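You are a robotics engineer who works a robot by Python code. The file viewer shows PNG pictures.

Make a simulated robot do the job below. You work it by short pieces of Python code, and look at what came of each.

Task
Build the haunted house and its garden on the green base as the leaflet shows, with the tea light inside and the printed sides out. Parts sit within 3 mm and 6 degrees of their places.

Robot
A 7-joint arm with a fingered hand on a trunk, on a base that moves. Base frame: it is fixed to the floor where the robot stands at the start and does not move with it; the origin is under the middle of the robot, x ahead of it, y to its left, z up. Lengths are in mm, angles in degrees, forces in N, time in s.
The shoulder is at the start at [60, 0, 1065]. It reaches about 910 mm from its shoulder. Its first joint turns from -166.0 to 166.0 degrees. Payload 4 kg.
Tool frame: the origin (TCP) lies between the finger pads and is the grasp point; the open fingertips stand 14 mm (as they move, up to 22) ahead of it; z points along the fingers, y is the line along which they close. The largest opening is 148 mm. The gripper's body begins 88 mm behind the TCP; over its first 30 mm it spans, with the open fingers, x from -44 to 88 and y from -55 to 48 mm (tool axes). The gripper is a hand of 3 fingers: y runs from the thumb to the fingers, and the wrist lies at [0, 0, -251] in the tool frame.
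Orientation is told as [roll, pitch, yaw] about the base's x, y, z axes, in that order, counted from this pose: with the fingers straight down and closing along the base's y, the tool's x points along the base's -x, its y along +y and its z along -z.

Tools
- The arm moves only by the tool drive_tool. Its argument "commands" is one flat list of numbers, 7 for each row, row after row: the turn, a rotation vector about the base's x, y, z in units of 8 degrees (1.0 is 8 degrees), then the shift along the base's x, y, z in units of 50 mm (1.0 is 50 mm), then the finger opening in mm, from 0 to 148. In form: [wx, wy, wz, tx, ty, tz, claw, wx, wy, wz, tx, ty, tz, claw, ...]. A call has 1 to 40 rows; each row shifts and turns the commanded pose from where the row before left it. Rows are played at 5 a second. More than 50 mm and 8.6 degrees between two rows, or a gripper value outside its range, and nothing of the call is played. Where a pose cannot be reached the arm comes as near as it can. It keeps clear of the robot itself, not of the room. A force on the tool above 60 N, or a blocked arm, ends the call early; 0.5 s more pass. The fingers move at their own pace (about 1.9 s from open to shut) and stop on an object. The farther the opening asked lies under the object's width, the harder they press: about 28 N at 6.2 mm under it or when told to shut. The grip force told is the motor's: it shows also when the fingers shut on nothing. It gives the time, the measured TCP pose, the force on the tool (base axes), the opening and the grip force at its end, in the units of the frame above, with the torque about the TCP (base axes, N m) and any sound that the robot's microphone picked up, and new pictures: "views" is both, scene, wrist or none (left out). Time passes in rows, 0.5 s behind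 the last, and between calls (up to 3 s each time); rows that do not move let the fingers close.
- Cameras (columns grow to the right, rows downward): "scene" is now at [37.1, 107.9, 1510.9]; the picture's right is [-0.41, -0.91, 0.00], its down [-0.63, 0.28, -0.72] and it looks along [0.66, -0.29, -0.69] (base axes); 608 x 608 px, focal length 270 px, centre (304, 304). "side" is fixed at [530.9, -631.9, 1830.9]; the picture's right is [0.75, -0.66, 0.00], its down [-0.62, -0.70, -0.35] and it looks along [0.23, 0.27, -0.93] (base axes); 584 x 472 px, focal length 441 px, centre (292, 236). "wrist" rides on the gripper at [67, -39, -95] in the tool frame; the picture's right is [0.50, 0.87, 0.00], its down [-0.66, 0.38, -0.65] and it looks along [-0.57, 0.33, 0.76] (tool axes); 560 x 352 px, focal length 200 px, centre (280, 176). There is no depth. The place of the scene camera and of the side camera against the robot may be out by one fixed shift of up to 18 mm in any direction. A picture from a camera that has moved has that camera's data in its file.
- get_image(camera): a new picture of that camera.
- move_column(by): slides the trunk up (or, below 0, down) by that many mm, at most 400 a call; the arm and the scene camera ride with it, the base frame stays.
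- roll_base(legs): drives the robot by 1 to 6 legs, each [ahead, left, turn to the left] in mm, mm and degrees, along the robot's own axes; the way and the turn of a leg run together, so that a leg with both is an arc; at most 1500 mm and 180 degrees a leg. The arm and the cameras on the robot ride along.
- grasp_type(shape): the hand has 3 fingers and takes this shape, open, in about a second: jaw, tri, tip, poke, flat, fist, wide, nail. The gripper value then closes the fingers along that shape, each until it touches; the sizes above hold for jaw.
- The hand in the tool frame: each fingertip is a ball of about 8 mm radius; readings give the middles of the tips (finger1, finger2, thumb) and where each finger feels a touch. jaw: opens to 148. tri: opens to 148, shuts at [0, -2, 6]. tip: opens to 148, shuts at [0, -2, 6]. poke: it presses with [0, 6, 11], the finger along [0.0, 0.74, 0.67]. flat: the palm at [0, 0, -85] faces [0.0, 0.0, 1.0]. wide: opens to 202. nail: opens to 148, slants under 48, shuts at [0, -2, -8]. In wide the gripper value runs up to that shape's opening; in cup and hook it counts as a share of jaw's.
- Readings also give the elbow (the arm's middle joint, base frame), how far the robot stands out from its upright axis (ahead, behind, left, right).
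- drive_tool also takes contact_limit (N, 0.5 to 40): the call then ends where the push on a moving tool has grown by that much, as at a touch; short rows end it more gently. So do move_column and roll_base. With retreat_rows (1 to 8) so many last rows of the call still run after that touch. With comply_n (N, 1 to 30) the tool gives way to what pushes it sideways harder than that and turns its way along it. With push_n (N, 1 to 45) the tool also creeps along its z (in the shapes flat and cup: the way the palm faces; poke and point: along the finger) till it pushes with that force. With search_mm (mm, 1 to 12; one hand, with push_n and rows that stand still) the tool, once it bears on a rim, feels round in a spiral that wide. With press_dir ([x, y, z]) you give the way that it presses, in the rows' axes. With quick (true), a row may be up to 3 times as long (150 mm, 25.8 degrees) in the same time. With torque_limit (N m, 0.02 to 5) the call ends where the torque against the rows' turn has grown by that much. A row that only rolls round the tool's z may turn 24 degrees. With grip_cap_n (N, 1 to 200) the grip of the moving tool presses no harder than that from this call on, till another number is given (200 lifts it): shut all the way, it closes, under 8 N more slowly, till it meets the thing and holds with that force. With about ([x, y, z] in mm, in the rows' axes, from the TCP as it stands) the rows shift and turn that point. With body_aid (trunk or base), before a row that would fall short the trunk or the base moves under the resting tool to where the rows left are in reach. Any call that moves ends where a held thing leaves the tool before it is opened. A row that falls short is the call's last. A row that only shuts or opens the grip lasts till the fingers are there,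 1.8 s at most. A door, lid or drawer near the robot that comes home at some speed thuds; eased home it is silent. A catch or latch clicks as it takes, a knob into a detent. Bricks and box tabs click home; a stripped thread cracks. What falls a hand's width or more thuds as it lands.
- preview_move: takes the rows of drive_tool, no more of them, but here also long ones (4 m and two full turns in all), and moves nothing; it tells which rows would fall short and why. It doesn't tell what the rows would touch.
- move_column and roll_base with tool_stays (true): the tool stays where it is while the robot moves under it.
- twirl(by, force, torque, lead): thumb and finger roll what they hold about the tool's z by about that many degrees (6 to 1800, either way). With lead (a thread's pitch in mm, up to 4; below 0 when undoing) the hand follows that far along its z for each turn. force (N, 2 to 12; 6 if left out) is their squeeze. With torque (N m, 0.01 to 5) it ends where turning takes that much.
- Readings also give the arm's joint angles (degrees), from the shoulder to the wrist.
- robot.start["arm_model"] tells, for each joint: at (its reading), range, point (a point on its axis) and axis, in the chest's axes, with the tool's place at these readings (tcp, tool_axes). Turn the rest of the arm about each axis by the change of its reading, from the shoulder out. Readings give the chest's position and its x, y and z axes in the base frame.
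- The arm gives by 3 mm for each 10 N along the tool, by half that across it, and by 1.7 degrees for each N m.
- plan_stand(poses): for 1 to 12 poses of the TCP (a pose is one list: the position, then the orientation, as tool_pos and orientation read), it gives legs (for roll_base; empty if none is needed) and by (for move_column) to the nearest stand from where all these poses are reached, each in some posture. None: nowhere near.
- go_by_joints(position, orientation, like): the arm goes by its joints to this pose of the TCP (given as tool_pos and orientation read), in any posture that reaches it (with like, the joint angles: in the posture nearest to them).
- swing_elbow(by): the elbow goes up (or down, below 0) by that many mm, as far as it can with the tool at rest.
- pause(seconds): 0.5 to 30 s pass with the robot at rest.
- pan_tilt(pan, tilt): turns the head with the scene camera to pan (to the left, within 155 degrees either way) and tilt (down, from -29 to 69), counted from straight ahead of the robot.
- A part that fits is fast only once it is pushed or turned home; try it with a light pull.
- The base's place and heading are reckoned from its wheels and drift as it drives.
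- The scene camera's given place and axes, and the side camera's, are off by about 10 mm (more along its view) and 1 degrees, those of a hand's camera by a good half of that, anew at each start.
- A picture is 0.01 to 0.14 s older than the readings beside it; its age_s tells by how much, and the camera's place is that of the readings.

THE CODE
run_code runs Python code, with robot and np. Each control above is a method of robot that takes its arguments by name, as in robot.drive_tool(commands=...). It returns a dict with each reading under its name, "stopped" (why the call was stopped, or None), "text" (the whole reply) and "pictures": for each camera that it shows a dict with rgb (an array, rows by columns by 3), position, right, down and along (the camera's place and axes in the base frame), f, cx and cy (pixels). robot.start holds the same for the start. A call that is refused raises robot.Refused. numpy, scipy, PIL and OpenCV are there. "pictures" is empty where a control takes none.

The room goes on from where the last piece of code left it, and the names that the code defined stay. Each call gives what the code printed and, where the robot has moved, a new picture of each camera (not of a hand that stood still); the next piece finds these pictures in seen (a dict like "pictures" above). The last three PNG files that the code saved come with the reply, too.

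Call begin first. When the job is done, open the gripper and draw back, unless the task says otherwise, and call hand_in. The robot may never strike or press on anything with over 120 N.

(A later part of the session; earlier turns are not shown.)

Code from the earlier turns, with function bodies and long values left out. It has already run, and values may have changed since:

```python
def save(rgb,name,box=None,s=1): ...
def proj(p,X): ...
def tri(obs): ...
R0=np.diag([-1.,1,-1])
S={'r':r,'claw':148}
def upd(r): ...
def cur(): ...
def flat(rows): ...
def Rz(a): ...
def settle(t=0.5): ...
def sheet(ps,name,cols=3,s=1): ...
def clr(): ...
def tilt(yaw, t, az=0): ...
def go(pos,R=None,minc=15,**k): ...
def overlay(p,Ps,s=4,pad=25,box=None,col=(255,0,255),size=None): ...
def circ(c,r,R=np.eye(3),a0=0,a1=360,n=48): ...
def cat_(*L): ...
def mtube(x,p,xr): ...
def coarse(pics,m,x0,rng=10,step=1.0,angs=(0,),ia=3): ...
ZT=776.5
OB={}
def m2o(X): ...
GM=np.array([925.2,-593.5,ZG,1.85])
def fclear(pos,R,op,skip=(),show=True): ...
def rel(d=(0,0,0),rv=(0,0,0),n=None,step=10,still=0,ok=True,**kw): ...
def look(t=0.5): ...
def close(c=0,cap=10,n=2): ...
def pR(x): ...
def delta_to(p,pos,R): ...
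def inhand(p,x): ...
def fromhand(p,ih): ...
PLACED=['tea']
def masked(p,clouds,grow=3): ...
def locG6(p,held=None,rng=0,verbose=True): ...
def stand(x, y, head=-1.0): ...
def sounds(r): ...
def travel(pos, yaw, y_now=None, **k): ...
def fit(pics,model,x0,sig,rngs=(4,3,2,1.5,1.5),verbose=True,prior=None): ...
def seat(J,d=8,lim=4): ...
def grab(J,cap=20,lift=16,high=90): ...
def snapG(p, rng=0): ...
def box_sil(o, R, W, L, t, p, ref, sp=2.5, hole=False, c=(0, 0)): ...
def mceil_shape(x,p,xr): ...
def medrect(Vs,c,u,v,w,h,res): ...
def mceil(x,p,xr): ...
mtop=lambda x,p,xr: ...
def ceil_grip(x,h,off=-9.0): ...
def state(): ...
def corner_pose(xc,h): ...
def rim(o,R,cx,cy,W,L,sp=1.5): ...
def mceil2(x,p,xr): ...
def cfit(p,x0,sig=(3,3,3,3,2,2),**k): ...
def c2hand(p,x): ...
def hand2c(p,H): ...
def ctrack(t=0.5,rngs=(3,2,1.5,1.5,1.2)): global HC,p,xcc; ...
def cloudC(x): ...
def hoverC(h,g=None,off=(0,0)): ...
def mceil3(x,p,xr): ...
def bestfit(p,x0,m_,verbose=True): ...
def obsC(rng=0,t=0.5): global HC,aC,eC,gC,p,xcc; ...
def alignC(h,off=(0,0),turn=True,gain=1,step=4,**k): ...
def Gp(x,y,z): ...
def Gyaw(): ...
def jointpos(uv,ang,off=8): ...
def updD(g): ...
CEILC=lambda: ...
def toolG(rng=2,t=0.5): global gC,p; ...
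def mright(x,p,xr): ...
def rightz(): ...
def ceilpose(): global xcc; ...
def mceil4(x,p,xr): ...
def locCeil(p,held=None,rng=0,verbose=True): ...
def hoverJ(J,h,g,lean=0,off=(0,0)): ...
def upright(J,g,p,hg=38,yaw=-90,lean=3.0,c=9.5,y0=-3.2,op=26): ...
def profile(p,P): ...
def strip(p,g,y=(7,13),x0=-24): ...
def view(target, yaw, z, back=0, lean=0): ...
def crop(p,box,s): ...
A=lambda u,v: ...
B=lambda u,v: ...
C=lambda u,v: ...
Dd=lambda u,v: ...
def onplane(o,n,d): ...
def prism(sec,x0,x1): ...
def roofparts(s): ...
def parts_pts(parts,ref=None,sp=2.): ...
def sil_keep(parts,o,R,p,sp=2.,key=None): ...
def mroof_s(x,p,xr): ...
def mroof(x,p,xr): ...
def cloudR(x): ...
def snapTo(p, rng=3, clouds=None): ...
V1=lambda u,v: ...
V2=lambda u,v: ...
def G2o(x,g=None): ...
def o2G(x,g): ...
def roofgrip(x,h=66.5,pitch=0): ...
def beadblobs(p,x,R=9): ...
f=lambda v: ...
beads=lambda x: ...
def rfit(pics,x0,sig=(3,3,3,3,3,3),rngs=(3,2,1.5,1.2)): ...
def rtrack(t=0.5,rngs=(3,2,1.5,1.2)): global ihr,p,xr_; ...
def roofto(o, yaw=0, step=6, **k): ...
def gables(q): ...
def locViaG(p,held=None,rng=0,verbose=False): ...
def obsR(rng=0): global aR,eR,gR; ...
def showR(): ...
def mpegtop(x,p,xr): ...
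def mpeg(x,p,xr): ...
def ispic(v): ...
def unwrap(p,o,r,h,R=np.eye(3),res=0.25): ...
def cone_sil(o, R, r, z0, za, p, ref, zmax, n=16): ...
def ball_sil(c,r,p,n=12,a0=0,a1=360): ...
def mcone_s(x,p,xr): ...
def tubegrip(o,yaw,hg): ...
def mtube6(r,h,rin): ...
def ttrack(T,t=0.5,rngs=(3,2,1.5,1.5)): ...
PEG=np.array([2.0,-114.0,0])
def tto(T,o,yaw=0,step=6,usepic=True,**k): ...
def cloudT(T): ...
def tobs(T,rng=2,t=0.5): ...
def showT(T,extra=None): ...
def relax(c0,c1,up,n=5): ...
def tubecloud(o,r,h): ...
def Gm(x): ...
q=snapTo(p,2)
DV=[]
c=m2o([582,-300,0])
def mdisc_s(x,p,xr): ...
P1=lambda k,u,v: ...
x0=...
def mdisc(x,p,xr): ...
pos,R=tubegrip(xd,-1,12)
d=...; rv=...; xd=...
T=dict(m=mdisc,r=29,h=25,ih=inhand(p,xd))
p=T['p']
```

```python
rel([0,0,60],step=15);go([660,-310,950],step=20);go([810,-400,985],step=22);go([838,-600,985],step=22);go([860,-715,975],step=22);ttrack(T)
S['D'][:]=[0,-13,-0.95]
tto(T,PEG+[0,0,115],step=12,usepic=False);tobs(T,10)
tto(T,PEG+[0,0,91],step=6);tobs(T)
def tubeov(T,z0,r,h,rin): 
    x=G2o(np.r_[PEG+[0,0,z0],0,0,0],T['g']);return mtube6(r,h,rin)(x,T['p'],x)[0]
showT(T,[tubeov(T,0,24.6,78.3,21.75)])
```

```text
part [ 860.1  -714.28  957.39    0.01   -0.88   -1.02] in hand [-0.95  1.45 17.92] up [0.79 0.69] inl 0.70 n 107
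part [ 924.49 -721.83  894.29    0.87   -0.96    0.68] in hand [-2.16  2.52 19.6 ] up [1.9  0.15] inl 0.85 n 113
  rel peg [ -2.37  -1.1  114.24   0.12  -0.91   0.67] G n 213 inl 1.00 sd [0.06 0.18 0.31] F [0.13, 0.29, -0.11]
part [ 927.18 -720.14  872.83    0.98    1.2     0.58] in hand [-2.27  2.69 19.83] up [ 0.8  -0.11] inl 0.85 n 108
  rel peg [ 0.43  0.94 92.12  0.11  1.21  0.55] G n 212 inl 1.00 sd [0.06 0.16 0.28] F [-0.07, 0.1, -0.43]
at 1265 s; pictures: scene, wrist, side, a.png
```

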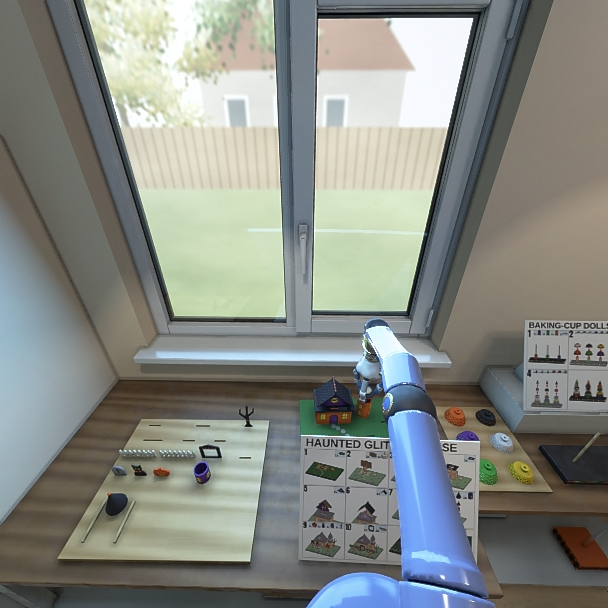

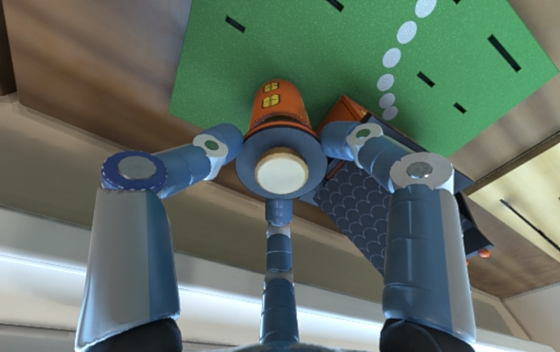

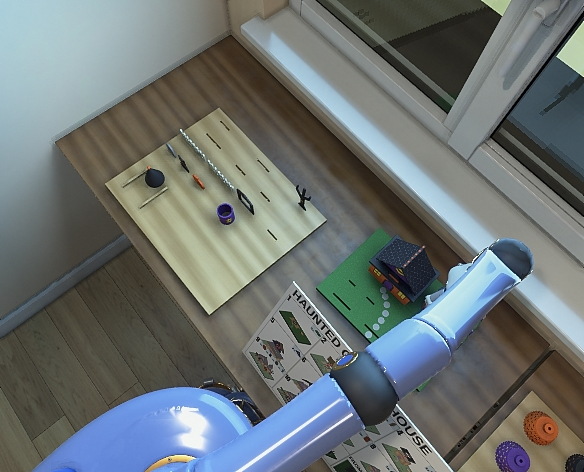

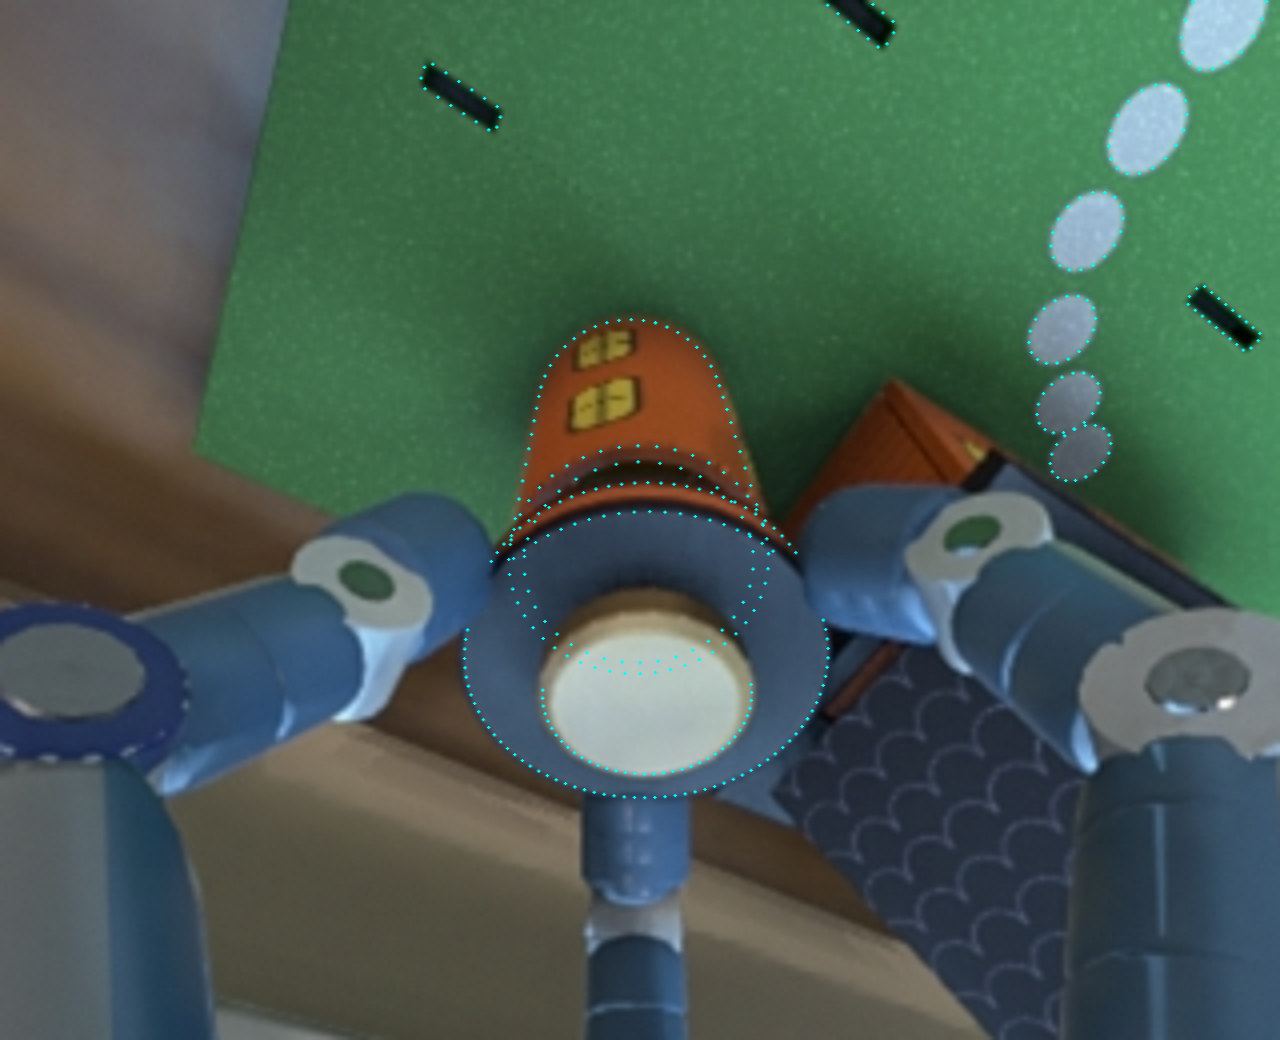

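```python
T['ih']=(np.array([-0.5,1.4,17.8]),R0.T@np.eye(3))
def tobsL(T,rng=2,t=0.5,tgt=PEG):
    p=look(t);T['p']=p;T['x']=fromhand(p,T['ih']);g=locG6(p,cloudT(T),rng,False);gi=locG6.info
    if gi['n']>60 and gi['inl']>0.7: updD(g)
    T['g']=g;T['e']=o2G(T['x'],g)-np.r_[tgt,0,0,0];print('  rel peg',T['e'].round(2),'G n',gi['n'],'inl %.2f'%gi['inl'],'F',S['r']['mean force'])
tobsL(T);tto(T,PEG+[-0.3,0.2,83],step=3);tobsL(T)
if np.hypot(*(T['e'][:2]-[-0.3,0.2]))>0.7: tto(T,PEG+[-0.3,0.2,81.5],step=3);tobsL(T)
r=rel([0,0,-8],step=0.7,contact_limit=1.5);tobsL(T)
if T['e'][2]<75.8:
    r=rel([0,0,-7],step=0.7,contact_limit=3);print(sounds(r));tobsL(T)
showT(T,[tubeov(T,0,24.6,78.3,21.75)])
```

```text
rel peg [-1.25 -0.34 94.28 -0.82  2.02  0.41] G n 212 inl 1.00 F [0.27, 0.01, -0.18]
  rel peg [ 0.13 -0.03 84.08 -0.3  -0.07 -0.14] G n 202 inl 1.00 F [0.18, -0.27, -0.13]
  rel peg [ 0.24  0.39 75.47 -0.3   0.03 -0.17] G n 202 inl 0.99 F [0.18, 0.11, 0.2]
[]
  rel peg [ 0.06  0.64 69.02 -0.29  0.03 -0.29] G n 199 inl 0.98 F [0.24, -0.35, 2.25]
at 1273 s; pictures: scene, wrist, side, a.png
```

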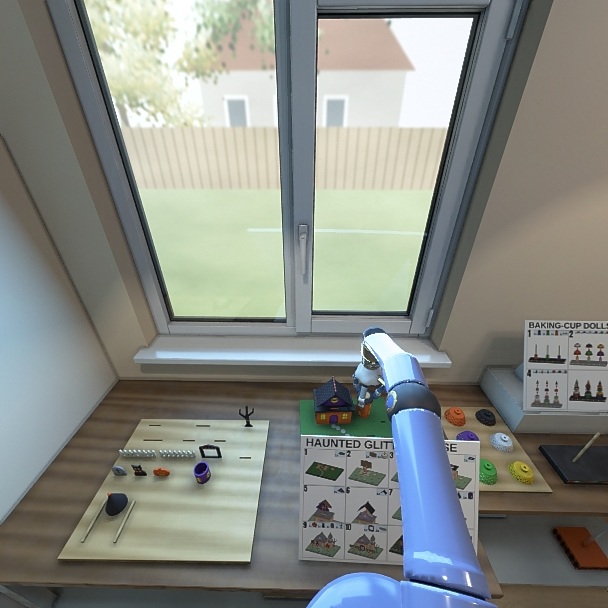

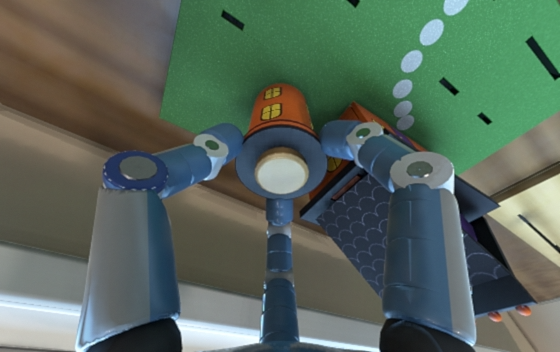

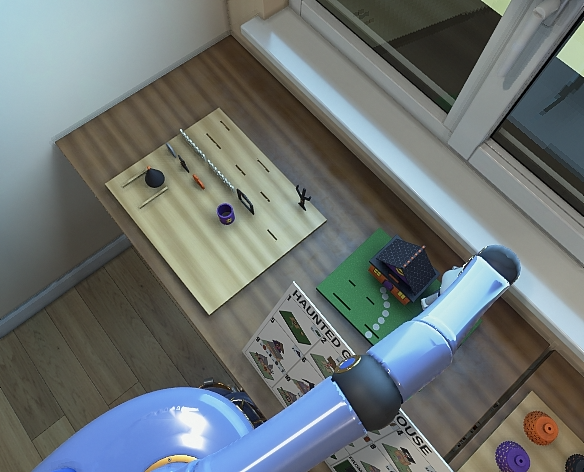

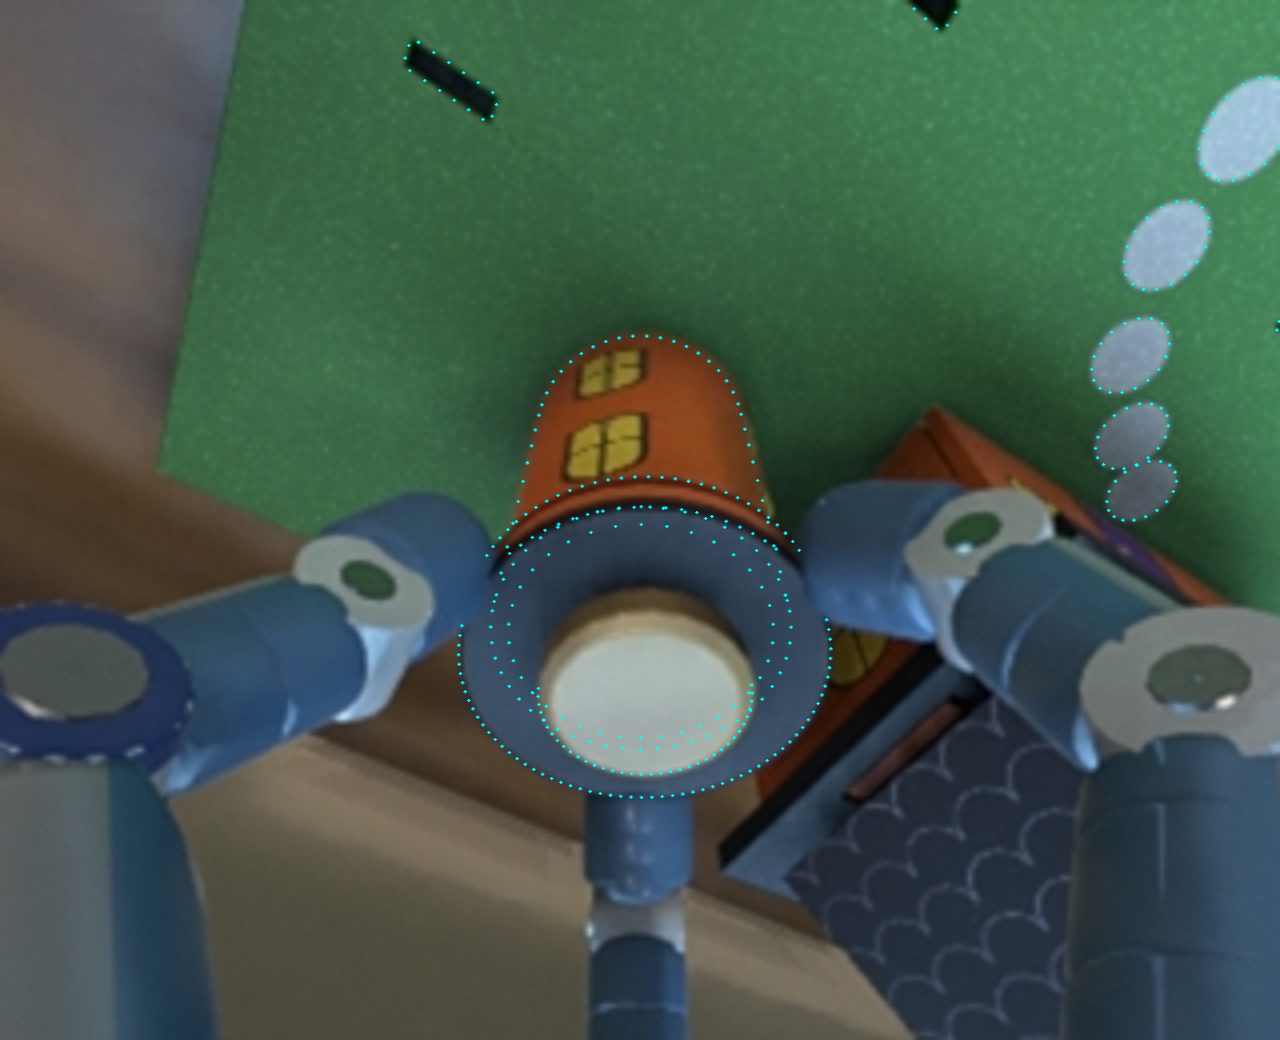

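```python
relax(55,70,35)
OB['discT']=np.vstack([tubecloud(Gm(PEG+[0,0,78]),29,9),tubecloud(Gm(PEG+[0,0,87]),16,8)]);PLACED.append('discT')
p=look();q=snapTo(p,2);xdisc=fit([q],mdisc,[2,-114,70,0,0,0],[2,2,2,.01,1,1]);pDT=q
go(Gp(-50,-114,215),step=20);go([835,-600,995],step=30);go([810,-400,985],step=30);go([715,-230,930],claw=100,step=30)
S['D'][:]=[5,-5,-0.95]
UV=[];c=m2o([711.3,-194.1,0])
for yaw,z,back in [(-110,870,0),(-30,865,15),(30,865,10)]:
    pos,R=view(c,yaw,z,back);travel(pos+[0,0,20],yaw,step=30,ang=8);go(pos,R,step=15);UV.append(look())
x0=coarse(UV,mtube,np.r_[m2o([711.3,-194.1,ZT]),19.7,47,16.7],8,angs=(0,));xu=fit(UV,mtube,x0,[3,3,.3,1,2,1],rngs=(4,3,2,1.5,1.5))
ims=[]
for q in UV:
    x=fit([q],mtube,xu,[2,2,.3,.01,.01,.01],rngs=(3,2,1.5),verbose=False);ims.append(unwrap(q,x[:3],x[3],x[4]))
sheet(ims,'a.png',1,1.5)
```

```text
[]
n 203 inl 1.00; fit [   2.14 -112.94   67.56    0.     -1.14    0.52] sd [0.25 0.18 0.34 0.01 0.48 0.49] n 146 inl 0.82 med 0.30
finger clearance {'gate': 30.2, 'fenceB': 43.4, 'purple': 46.5, 'pumpkin': 77.8}
finger clearance {'gate': 15.0, 'purple': 33.3, 'fenceB': 54.2, 'pumpkin': 73.8}
finger clearance {'purple': 36.2, 'gate': 37.9, 'fenceB': 47.7, 'pumpkin': 65.4}
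fit [ 716.37 -203.69  776.96   19.41   47.57   16.61] sd [0.06 0.05 0.26 0.05 0.28 0.05] n 371 inl 0.86 med 0.22
at 1296 s; pictures: scene, wrist, side, a.png
```

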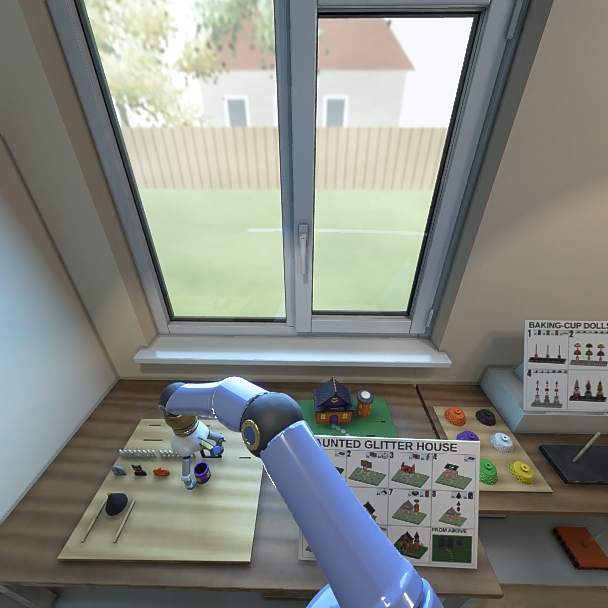

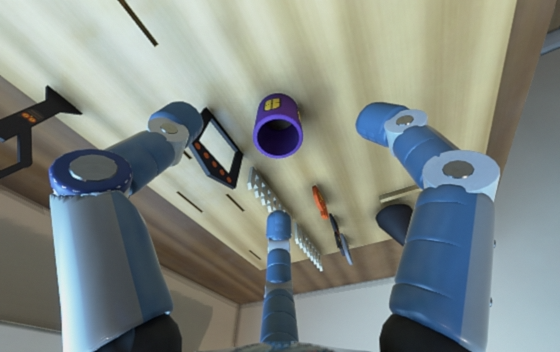

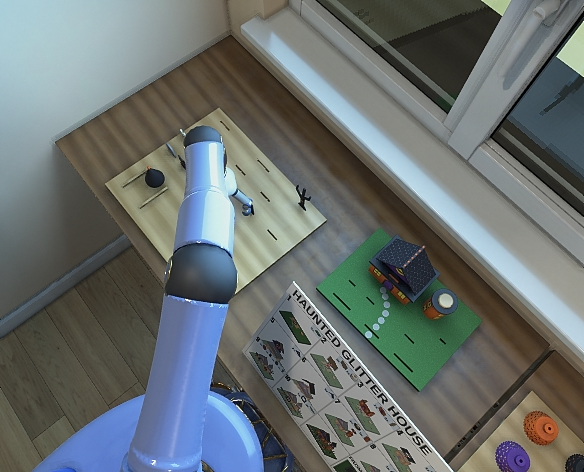

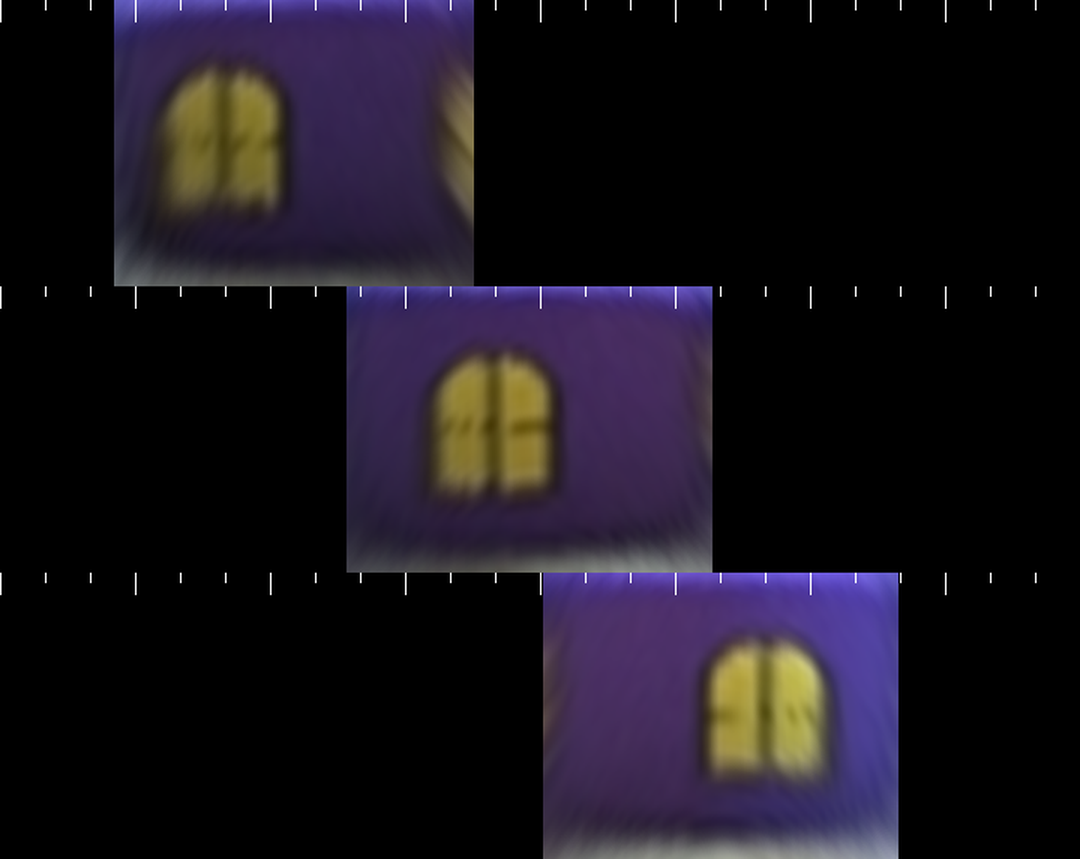

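```python
pos,R=tubegrip(xu,30,31);fclear(pos,R,54,skip=('purple',))
go(pos+[0,0,32],R,claw=54,step=10)
p=look();xu=fit([p],mtube,xu,[3,3,.3,.2,.5,.2],rngs=(4,3,2,1.5,1.5))
d,rv=delta_to(p,*tubegrip(xu,30,31));print(d);rel([d[0],d[1],0],rv);rel([0,0,d[2]],step=4,contact_limit=2,ok=False)
for it in range(3):
    p=look();xu=fit([p],mtube,xu,[3,3,.3,.2,.5,.2],rngs=(4,3,2,1.5,1.5));d,rv=delta_to(p,*tubegrip(xu,30,31));print(d)
    if np.hypot(d[0],d[1])<1.2 and abs(d[2])<2: break
    rel(d*0.9)
T=dict(m=mtube6(*xu[3:6]),r=xu[3],h=xu[4],ih=inhand(p,np.r_[xu[:3],30,0,0]))
close(0,10);ttrack(T);rel([0,0,10],step=2,contact_limit=4);ttrack(T);rel([-5,-5,80],step=12);ttrack(T);state();del OB['purple']
p=T['p'];save(overlay(p,T['m'](T['x'],p,T['x'])[0],s=5,box=[180,70,380,260],col=(0,255,255)),'a.png')
```

```text
finger clearance {'gate': 26.9, 'fenceB': 33.6, 'pumpkin': 59.1}
fit [ 717.17 -203.71  776.96   19.52   47.05   16.72] sd [0.14 0.24 0.29 0.1  0.35 0.09] n 124 inl 0.88 med 0.20
[  0.88   2.92 -32.24]
fit [ 716.73 -203.66  776.96   19.68   46.42   16.82] sd [0.14 0.23 0.28 0.1  0.26 0.08] n 110 inl 0.87 med 0.21
[ 0.3  -0.87 -0.35]
open 33.6 gf 10.0 tips [[21.8, 12.5, 6.5], [-21.8, 11.9, 6.1], [0.0, -24.0, 5.9]] F [-0.07, -0.11, -0.07] ['touch: [[17.2, 9.8, 6.4], [-17.0, 9.7, 6.0], [-0.1, -18.7, 5.8]]']
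part [ 716.38 -201.72  777.78   30.      0.08    0.62] in hand [-0.45  0.7  36.55] up [-0.12 -0.23] inl 0.85 n 85
part [ 717.34 -201.62  786.61   30.09    0.02    0.56] in hand [-0.42  0.74 36.52] up [-0.15 -0.31] inl 0.86 n 84
part [ 711.44 -207.46  866.49   29.98    0.09    0.75] in hand [-0.5   0.82 36.72] up [-0.25 -0.46] inl 0.86 n 83
open 33.6 gf 10.6 tips [[21.8, 12.5, 6.5], [-20.8, 12.6, 5.5], [0.0, -24.0, 5.9]] ['touch: [[16.6, 9.3, 5.8], [-16.8, 9.6, 6.2], [-0.1, -19.1, 6.3]]'] F [-0.47, -0.06, -0.07] []
at 1308 s; pictures: scene, wrist, side, a.png
```

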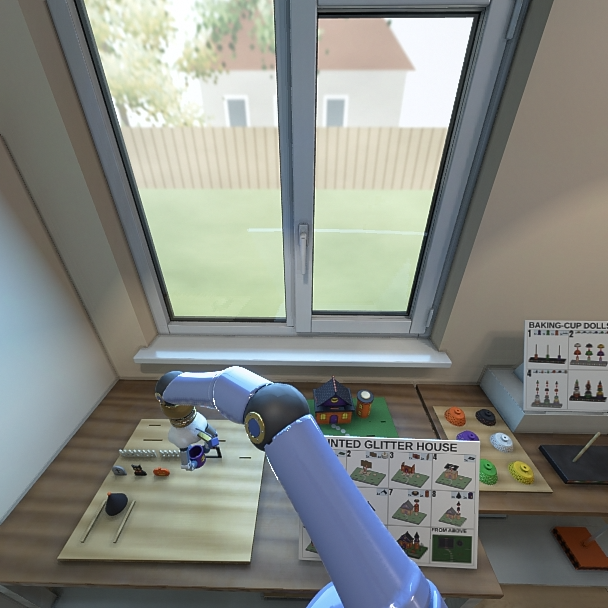

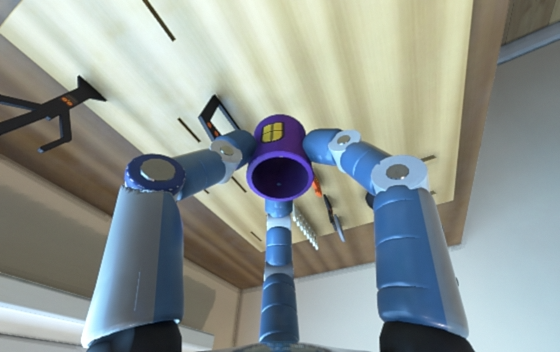

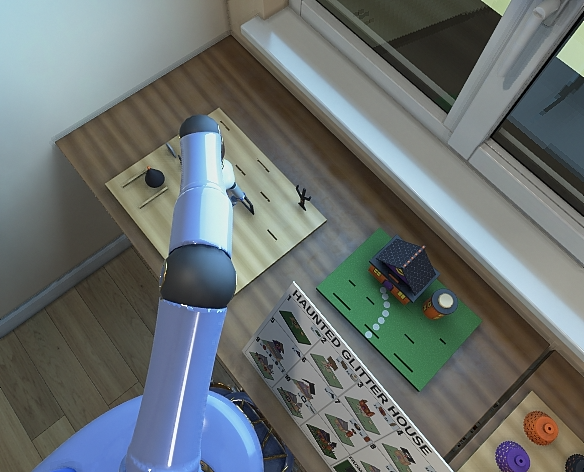

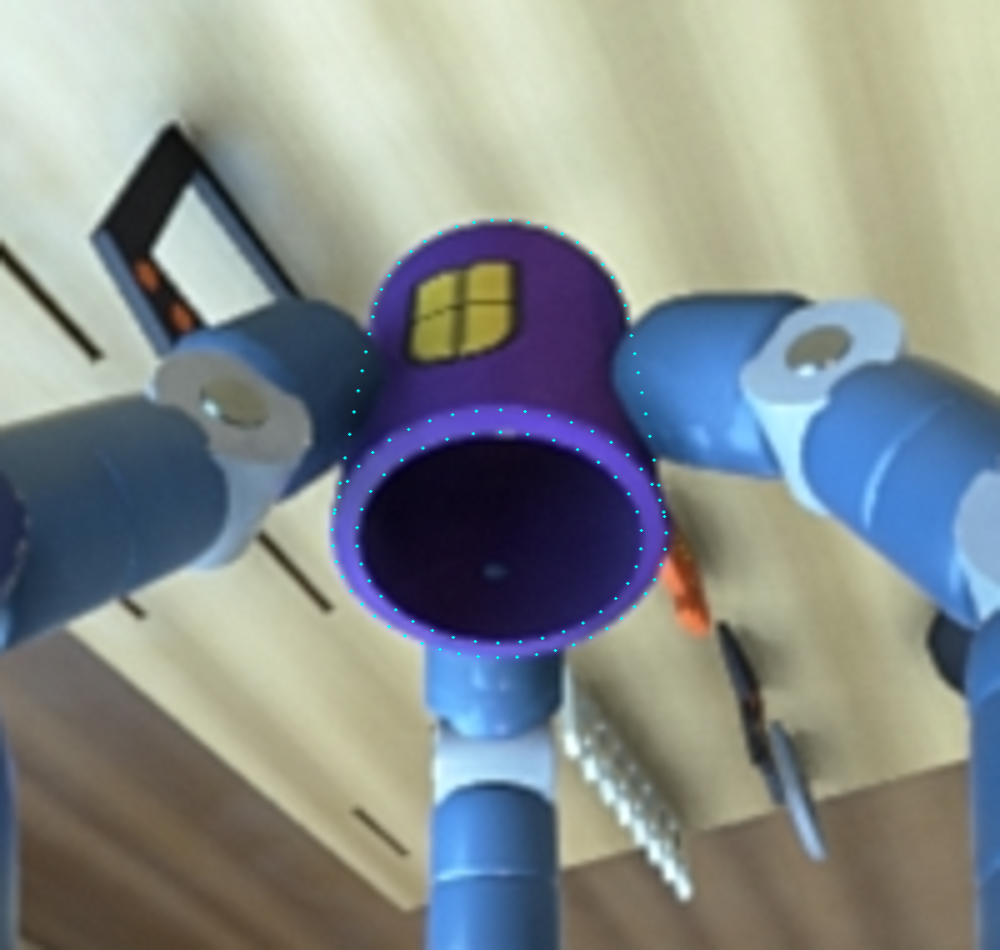

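```python
go([740,-270,975],step=22);go([810,-400,995],tilt(10,0),step=22);go([838,-600,995],tilt(1,0),step=22);go([860,-715,990],step=22)
S['D'][:]=[0,-13,-0.95]
tto(T,PEG+[0,0,130],step=12,usepic=False);tobsL(T,8)
tto(T,PEG+[0,0,108],step=6);tobsL(T)
def discov(T): x=G2o(np.r_[PEG+[0,0,70],0,0,0],T['g']);return mdisc(x,T['p'],x)[0]
showT(T,[discov(T)])
```

```text
rel peg [ -2.07  -2.28 129.    -0.03   0.4   -0.02] G n 211 inl 0.99 F [0.33, 0.1, -0.09]
  rel peg [ -0.08   0.35 109.79  -0.03  -0.19  -0.12] G n 202 inl 1.00 F [-0.06, -0.3, -0.03]
at 1319 s; pictures: scene, wrist, side, a.png
```

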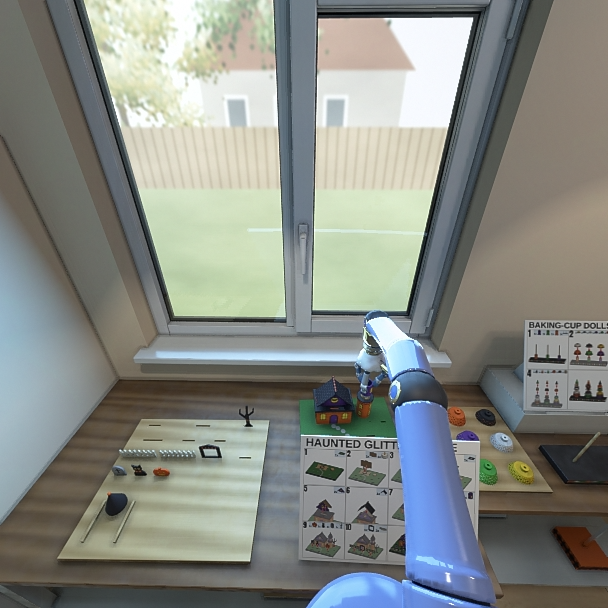

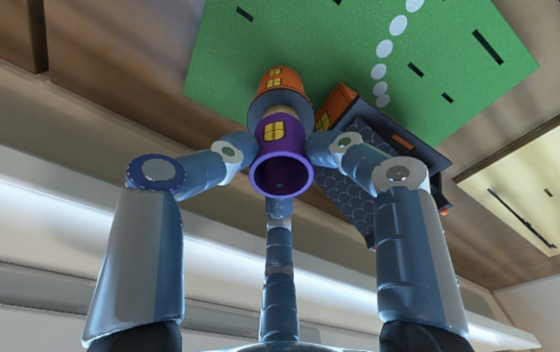

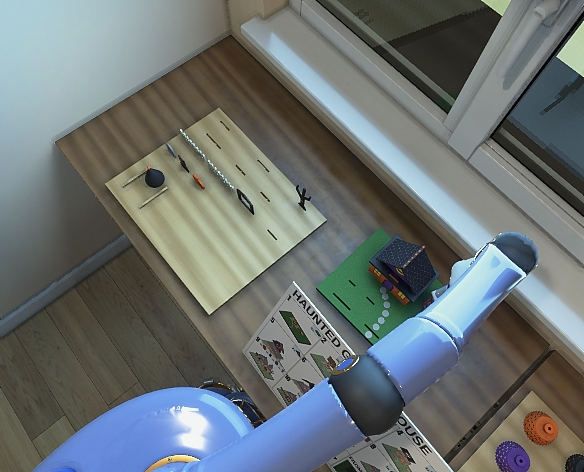

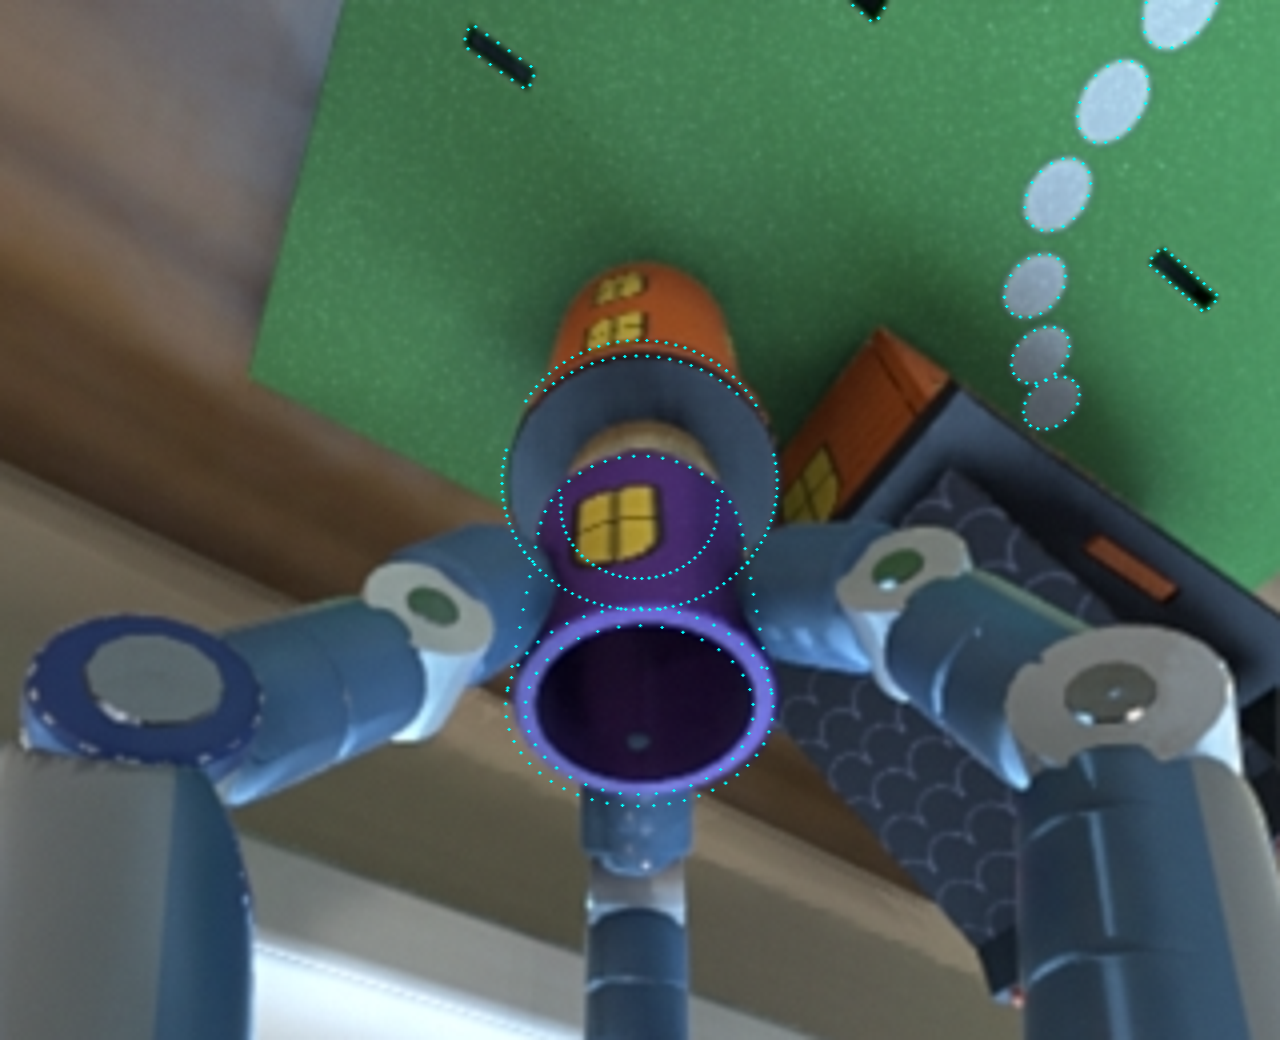

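```python
ttrack(T,rngs=(4,3,2,1.5,1.5));state();p=T['p'];g=locG6(p,cloudT(T),2,False);T['g']=g
q=masked(p,[cloudT(T)]);x0=G2o(np.r_[PEG+[0,0,69.5],0,0,0],g)
def mdisc2(x,p,xr):
    o=np.array(x[:3]);R=pR(x);c=p['position']-np.array(xr[:3]);az=np.degrees(np.arctan2(c[1],c[0]))-xr[3]
    return circ(o+R[:,2]*16.9,28.9,R,az-130,az+130,80)
xd=fit([q],mdisc2,x0,[2,2,.3,.01,.1,.1],rngs=(3,2,1.5,1.5));print(o2G(xd,g),o2G(T['x'],g))
showT(T,[mdisc2(xd,p,xd)[0]])
```

```text
part [ 926.47 -720.57  886.99    0.83    0.35   -2.  ] in hand [-0.82  0.94 40.37] up [-0.83  1.4 ] inl 0.96 n 80
open 34.3 gf 9.9 tips [[20.9, 13.1, 5.3], [-22.6, 13.0, 5.6], [-0.9, -23.2, 5.6]] ['touch: [[17.4, 10.0, 5.7], [-17.4, 10.6, 5.9], [-0.1, -18.4, 4.5]]'] F [0.53, -0.41, 0.26] []
fit [ 925.22 -720.99  850.22    0.85   -0.04   -0.02] sd [0.13 0.11 0.28 0.01 0.1  0.1 ] n 63 inl 0.86 med 0.20
[   1.   -113.97   69.4    -0.     -0.01   -0.  ] [   2.28 -113.58  106.17   -0.03    0.38   -1.98]
at 1320 s; pictures: scene, wrist, side, a.png
```

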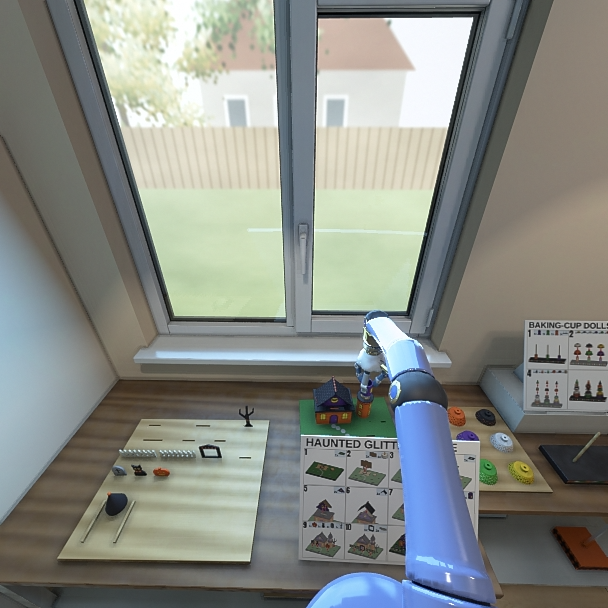

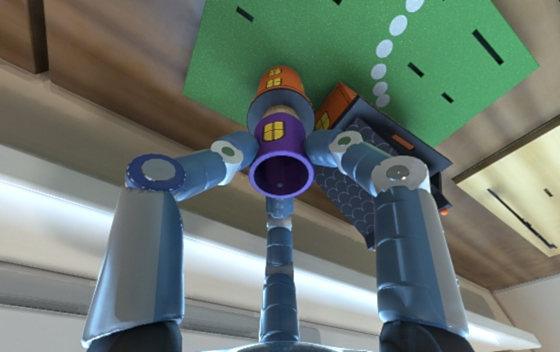

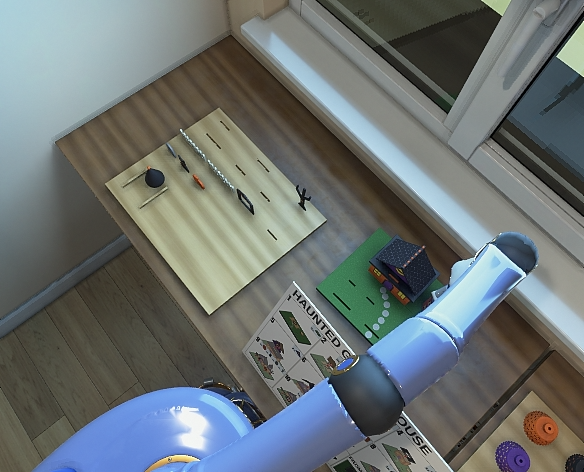

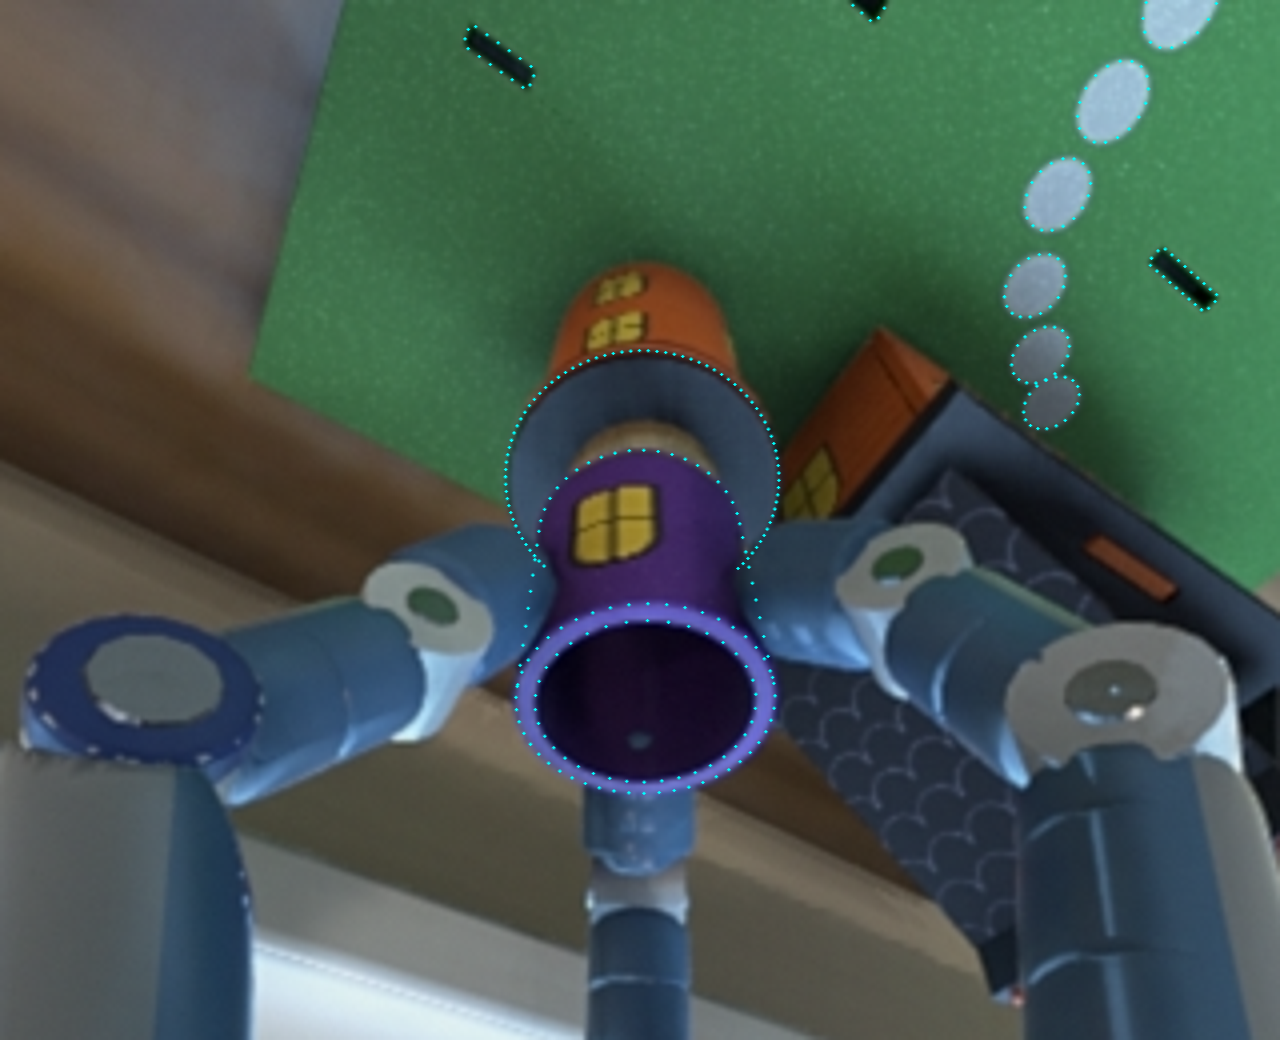

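```python
TG=PEG+[-0.5,0.2,0]
tto(T,TG+[0,0,98.5],step=3);tobs(T)
if np.hypot(*(T['e'][:2]-[-0.5,0.2]))>0.7: tto(T,TG+[0,0,97.5],step=3);tobs(T)
r=rel([0,0,-7],step=0.7,contact_limit=1.5);tobs(T)
if T['e'][2]<92:
    r=rel([0,0,-7],step=0.7,contact_limit=2.5);print(sounds(r));tobs(T)
showT(T,[discov(T)])
```

```text
part [ 924.71 -720.35  879.35    0.79    0.79   -0.12] in hand [-0.31  0.69 40.46] up [-1.41  1.75] inl 0.91 n 81
  rel peg [-1.1  -0.24 98.42 -0.01  0.8  -0.13] G n 199 inl 0.99 sd [0.06 0.19 0.32] F [0.24, 0.32, 0.15]
part [ 926.38 -721.31  878.87    0.71   -1.26    0.44] in hand [-1.    1.   40.75] up [-0.44  1.28] inl 0.95 n 80
  rel peg [ 0.71  0.93 97.91 -0.01 -1.25  0.39] G n 193 inl 0.99 sd [0.06 0.2  0.33] F [-0.07, 0.01, -0.07]
part [ 928.16 -721.64  872.47    0.79   -1.32    0.51] in hand [-1.11  1.04 40.77] up [-0.43  1.13] inl 0.98 n 87
  rel peg [ 0.75  0.06 91.08 -0.02 -1.32  0.49] G n 193 inl 0.99 sd [0.06 0.2  0.32] F [-0.25, -0.13, -0.17]
STOP stopped in row 10: the force on the tool changed by as much as was asked; the commanded pose now lies on the row's line, as far along as the tool got
[]
part [ 926.76 -719.89  866.16    0.77   -0.52    1.25] in hand [-0.87  1.62 41.03] up [-1.15  0.29] inl 0.89 n 82
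  rel peg [ 0.38  1.06 85.72 -0.01 -0.48  1.26] G n 196 inl 0.99 sd [0.06 0.18 0.3 ] F [-0.11, -0.32, 1.45]
at 1328 s; pictures: scene, wrist, side, a.png
```

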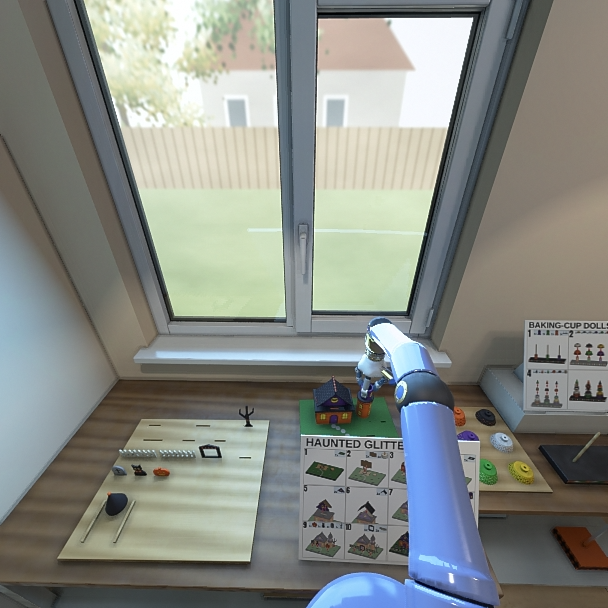

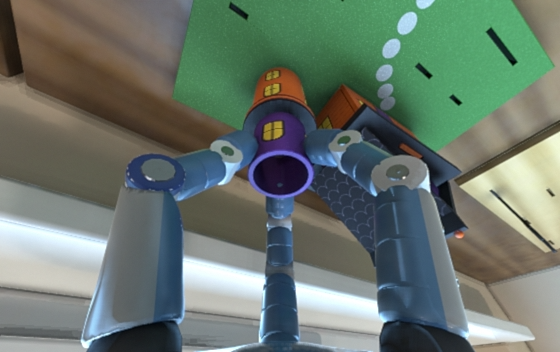

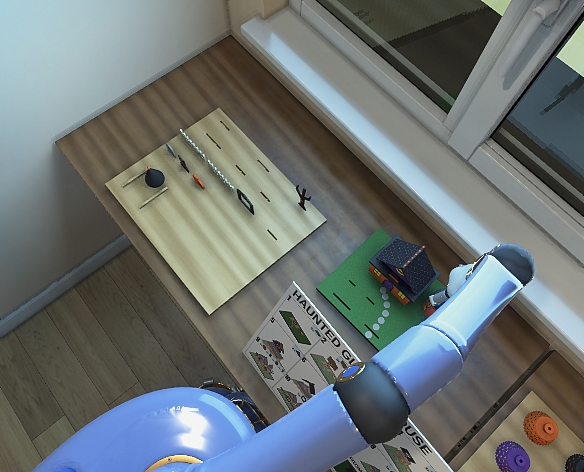

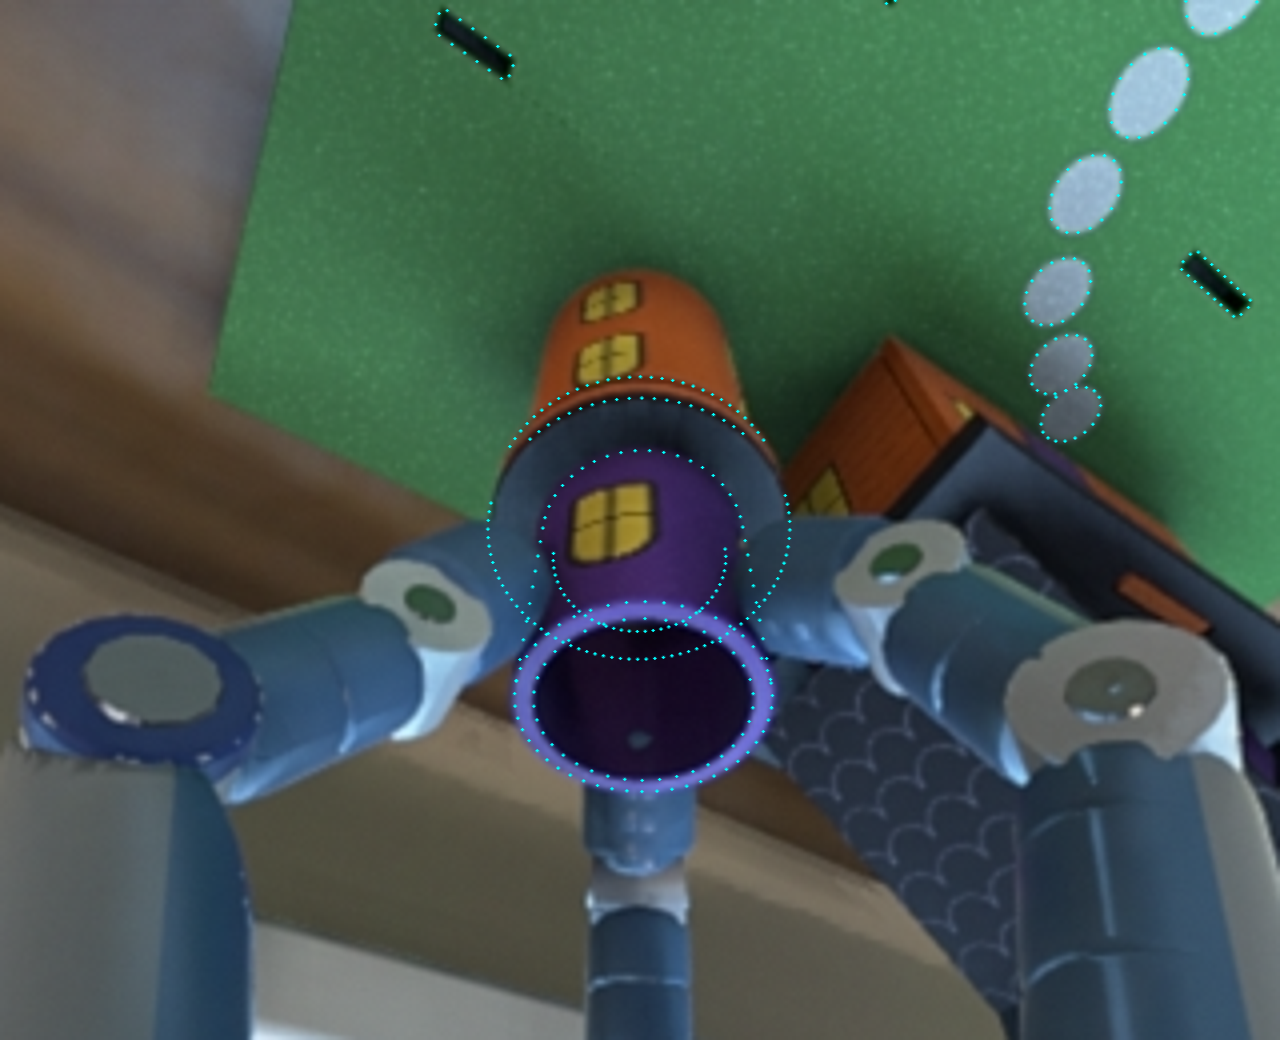

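```python
relax(37,52,32)
OB['purpleT']=tubecloud(Gm(PEG+[0,0,87]),20,47);PLACED.append('purpleT')
p=look();q=snapTo(p,2);x=fit([q],T['m'],[2,-114,86.5,0,0,0],[2,2,2,.01,2,2]);pPT=q
go(Gp(-50,-114,220),step=15);go([840,-640,1005],step=30);stand(215,-290)
go([740,-180,975],step=35,claw=120)
S['D'][:]=[5,-12,-0.95]
KV=[];c=np.array([642.6,5.7,0])
for yaw,z,back in [(-30,803,95),(50,815,85),(-120,812,75)]:
    pos,R=view(c,yaw,z,back)
    if min(fclear(pos,R,120,show=False).values())<8: continue
    travel([pos[0],pos[1],900],yaw,step=30,ang=8);go(pos,R,step=15);KV.append(look());go([pos[0],pos[1],900],step=20)
sheet(KV,'a.png',cols=2,s=1.4)
```

```text
[]
n 191 inl 0.98; fit [   2.24 -114.6    85.51    0.     -0.51   -0.87] sd [0.26 0.19 0.32 0.01 0.27 0.24] n 124 inl 0.92 med 0.21
base [218.4, -291.0, -1.5] chest [218.2, -291.5, 1147.4] t 1338.4 None [680.0, 330.0, 330.0, 293.0]
finger clearance {'cone': 4.7}
finger clearance {'cone': -1.0, 'pumpkin': 39.3, 'cat': 78.5, 'tomb': 87.6}
finger clearance {'cone': -9.3, 'tomb': 51.5, 'cat': 76.6, 'fenceA': 84.2}
Traceback (most recent call last):
  File "code171", line 12, in <module>
    sheet(KV,'a.png',cols=2,s=1.4)
    ~~~~~^^^^^^^^^^^^^^^^^^^^^^^^^
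  File "code18", line 26, in sheet
    save(np.vstack([np.hstack(ims[i:i+cols]) for i in range(0,len(ims),cols)]),name,None,s)
         ~~~~~~~~~^^^^^^^^^^^^^^^^^^^^^^^^^^^^^^^^^^^^^^^^^^^^^^^^^^^^^^^^^^^^
ValueError: need at least one array to concatenate
at 1340 s; pictures: scene, wrist, side
```

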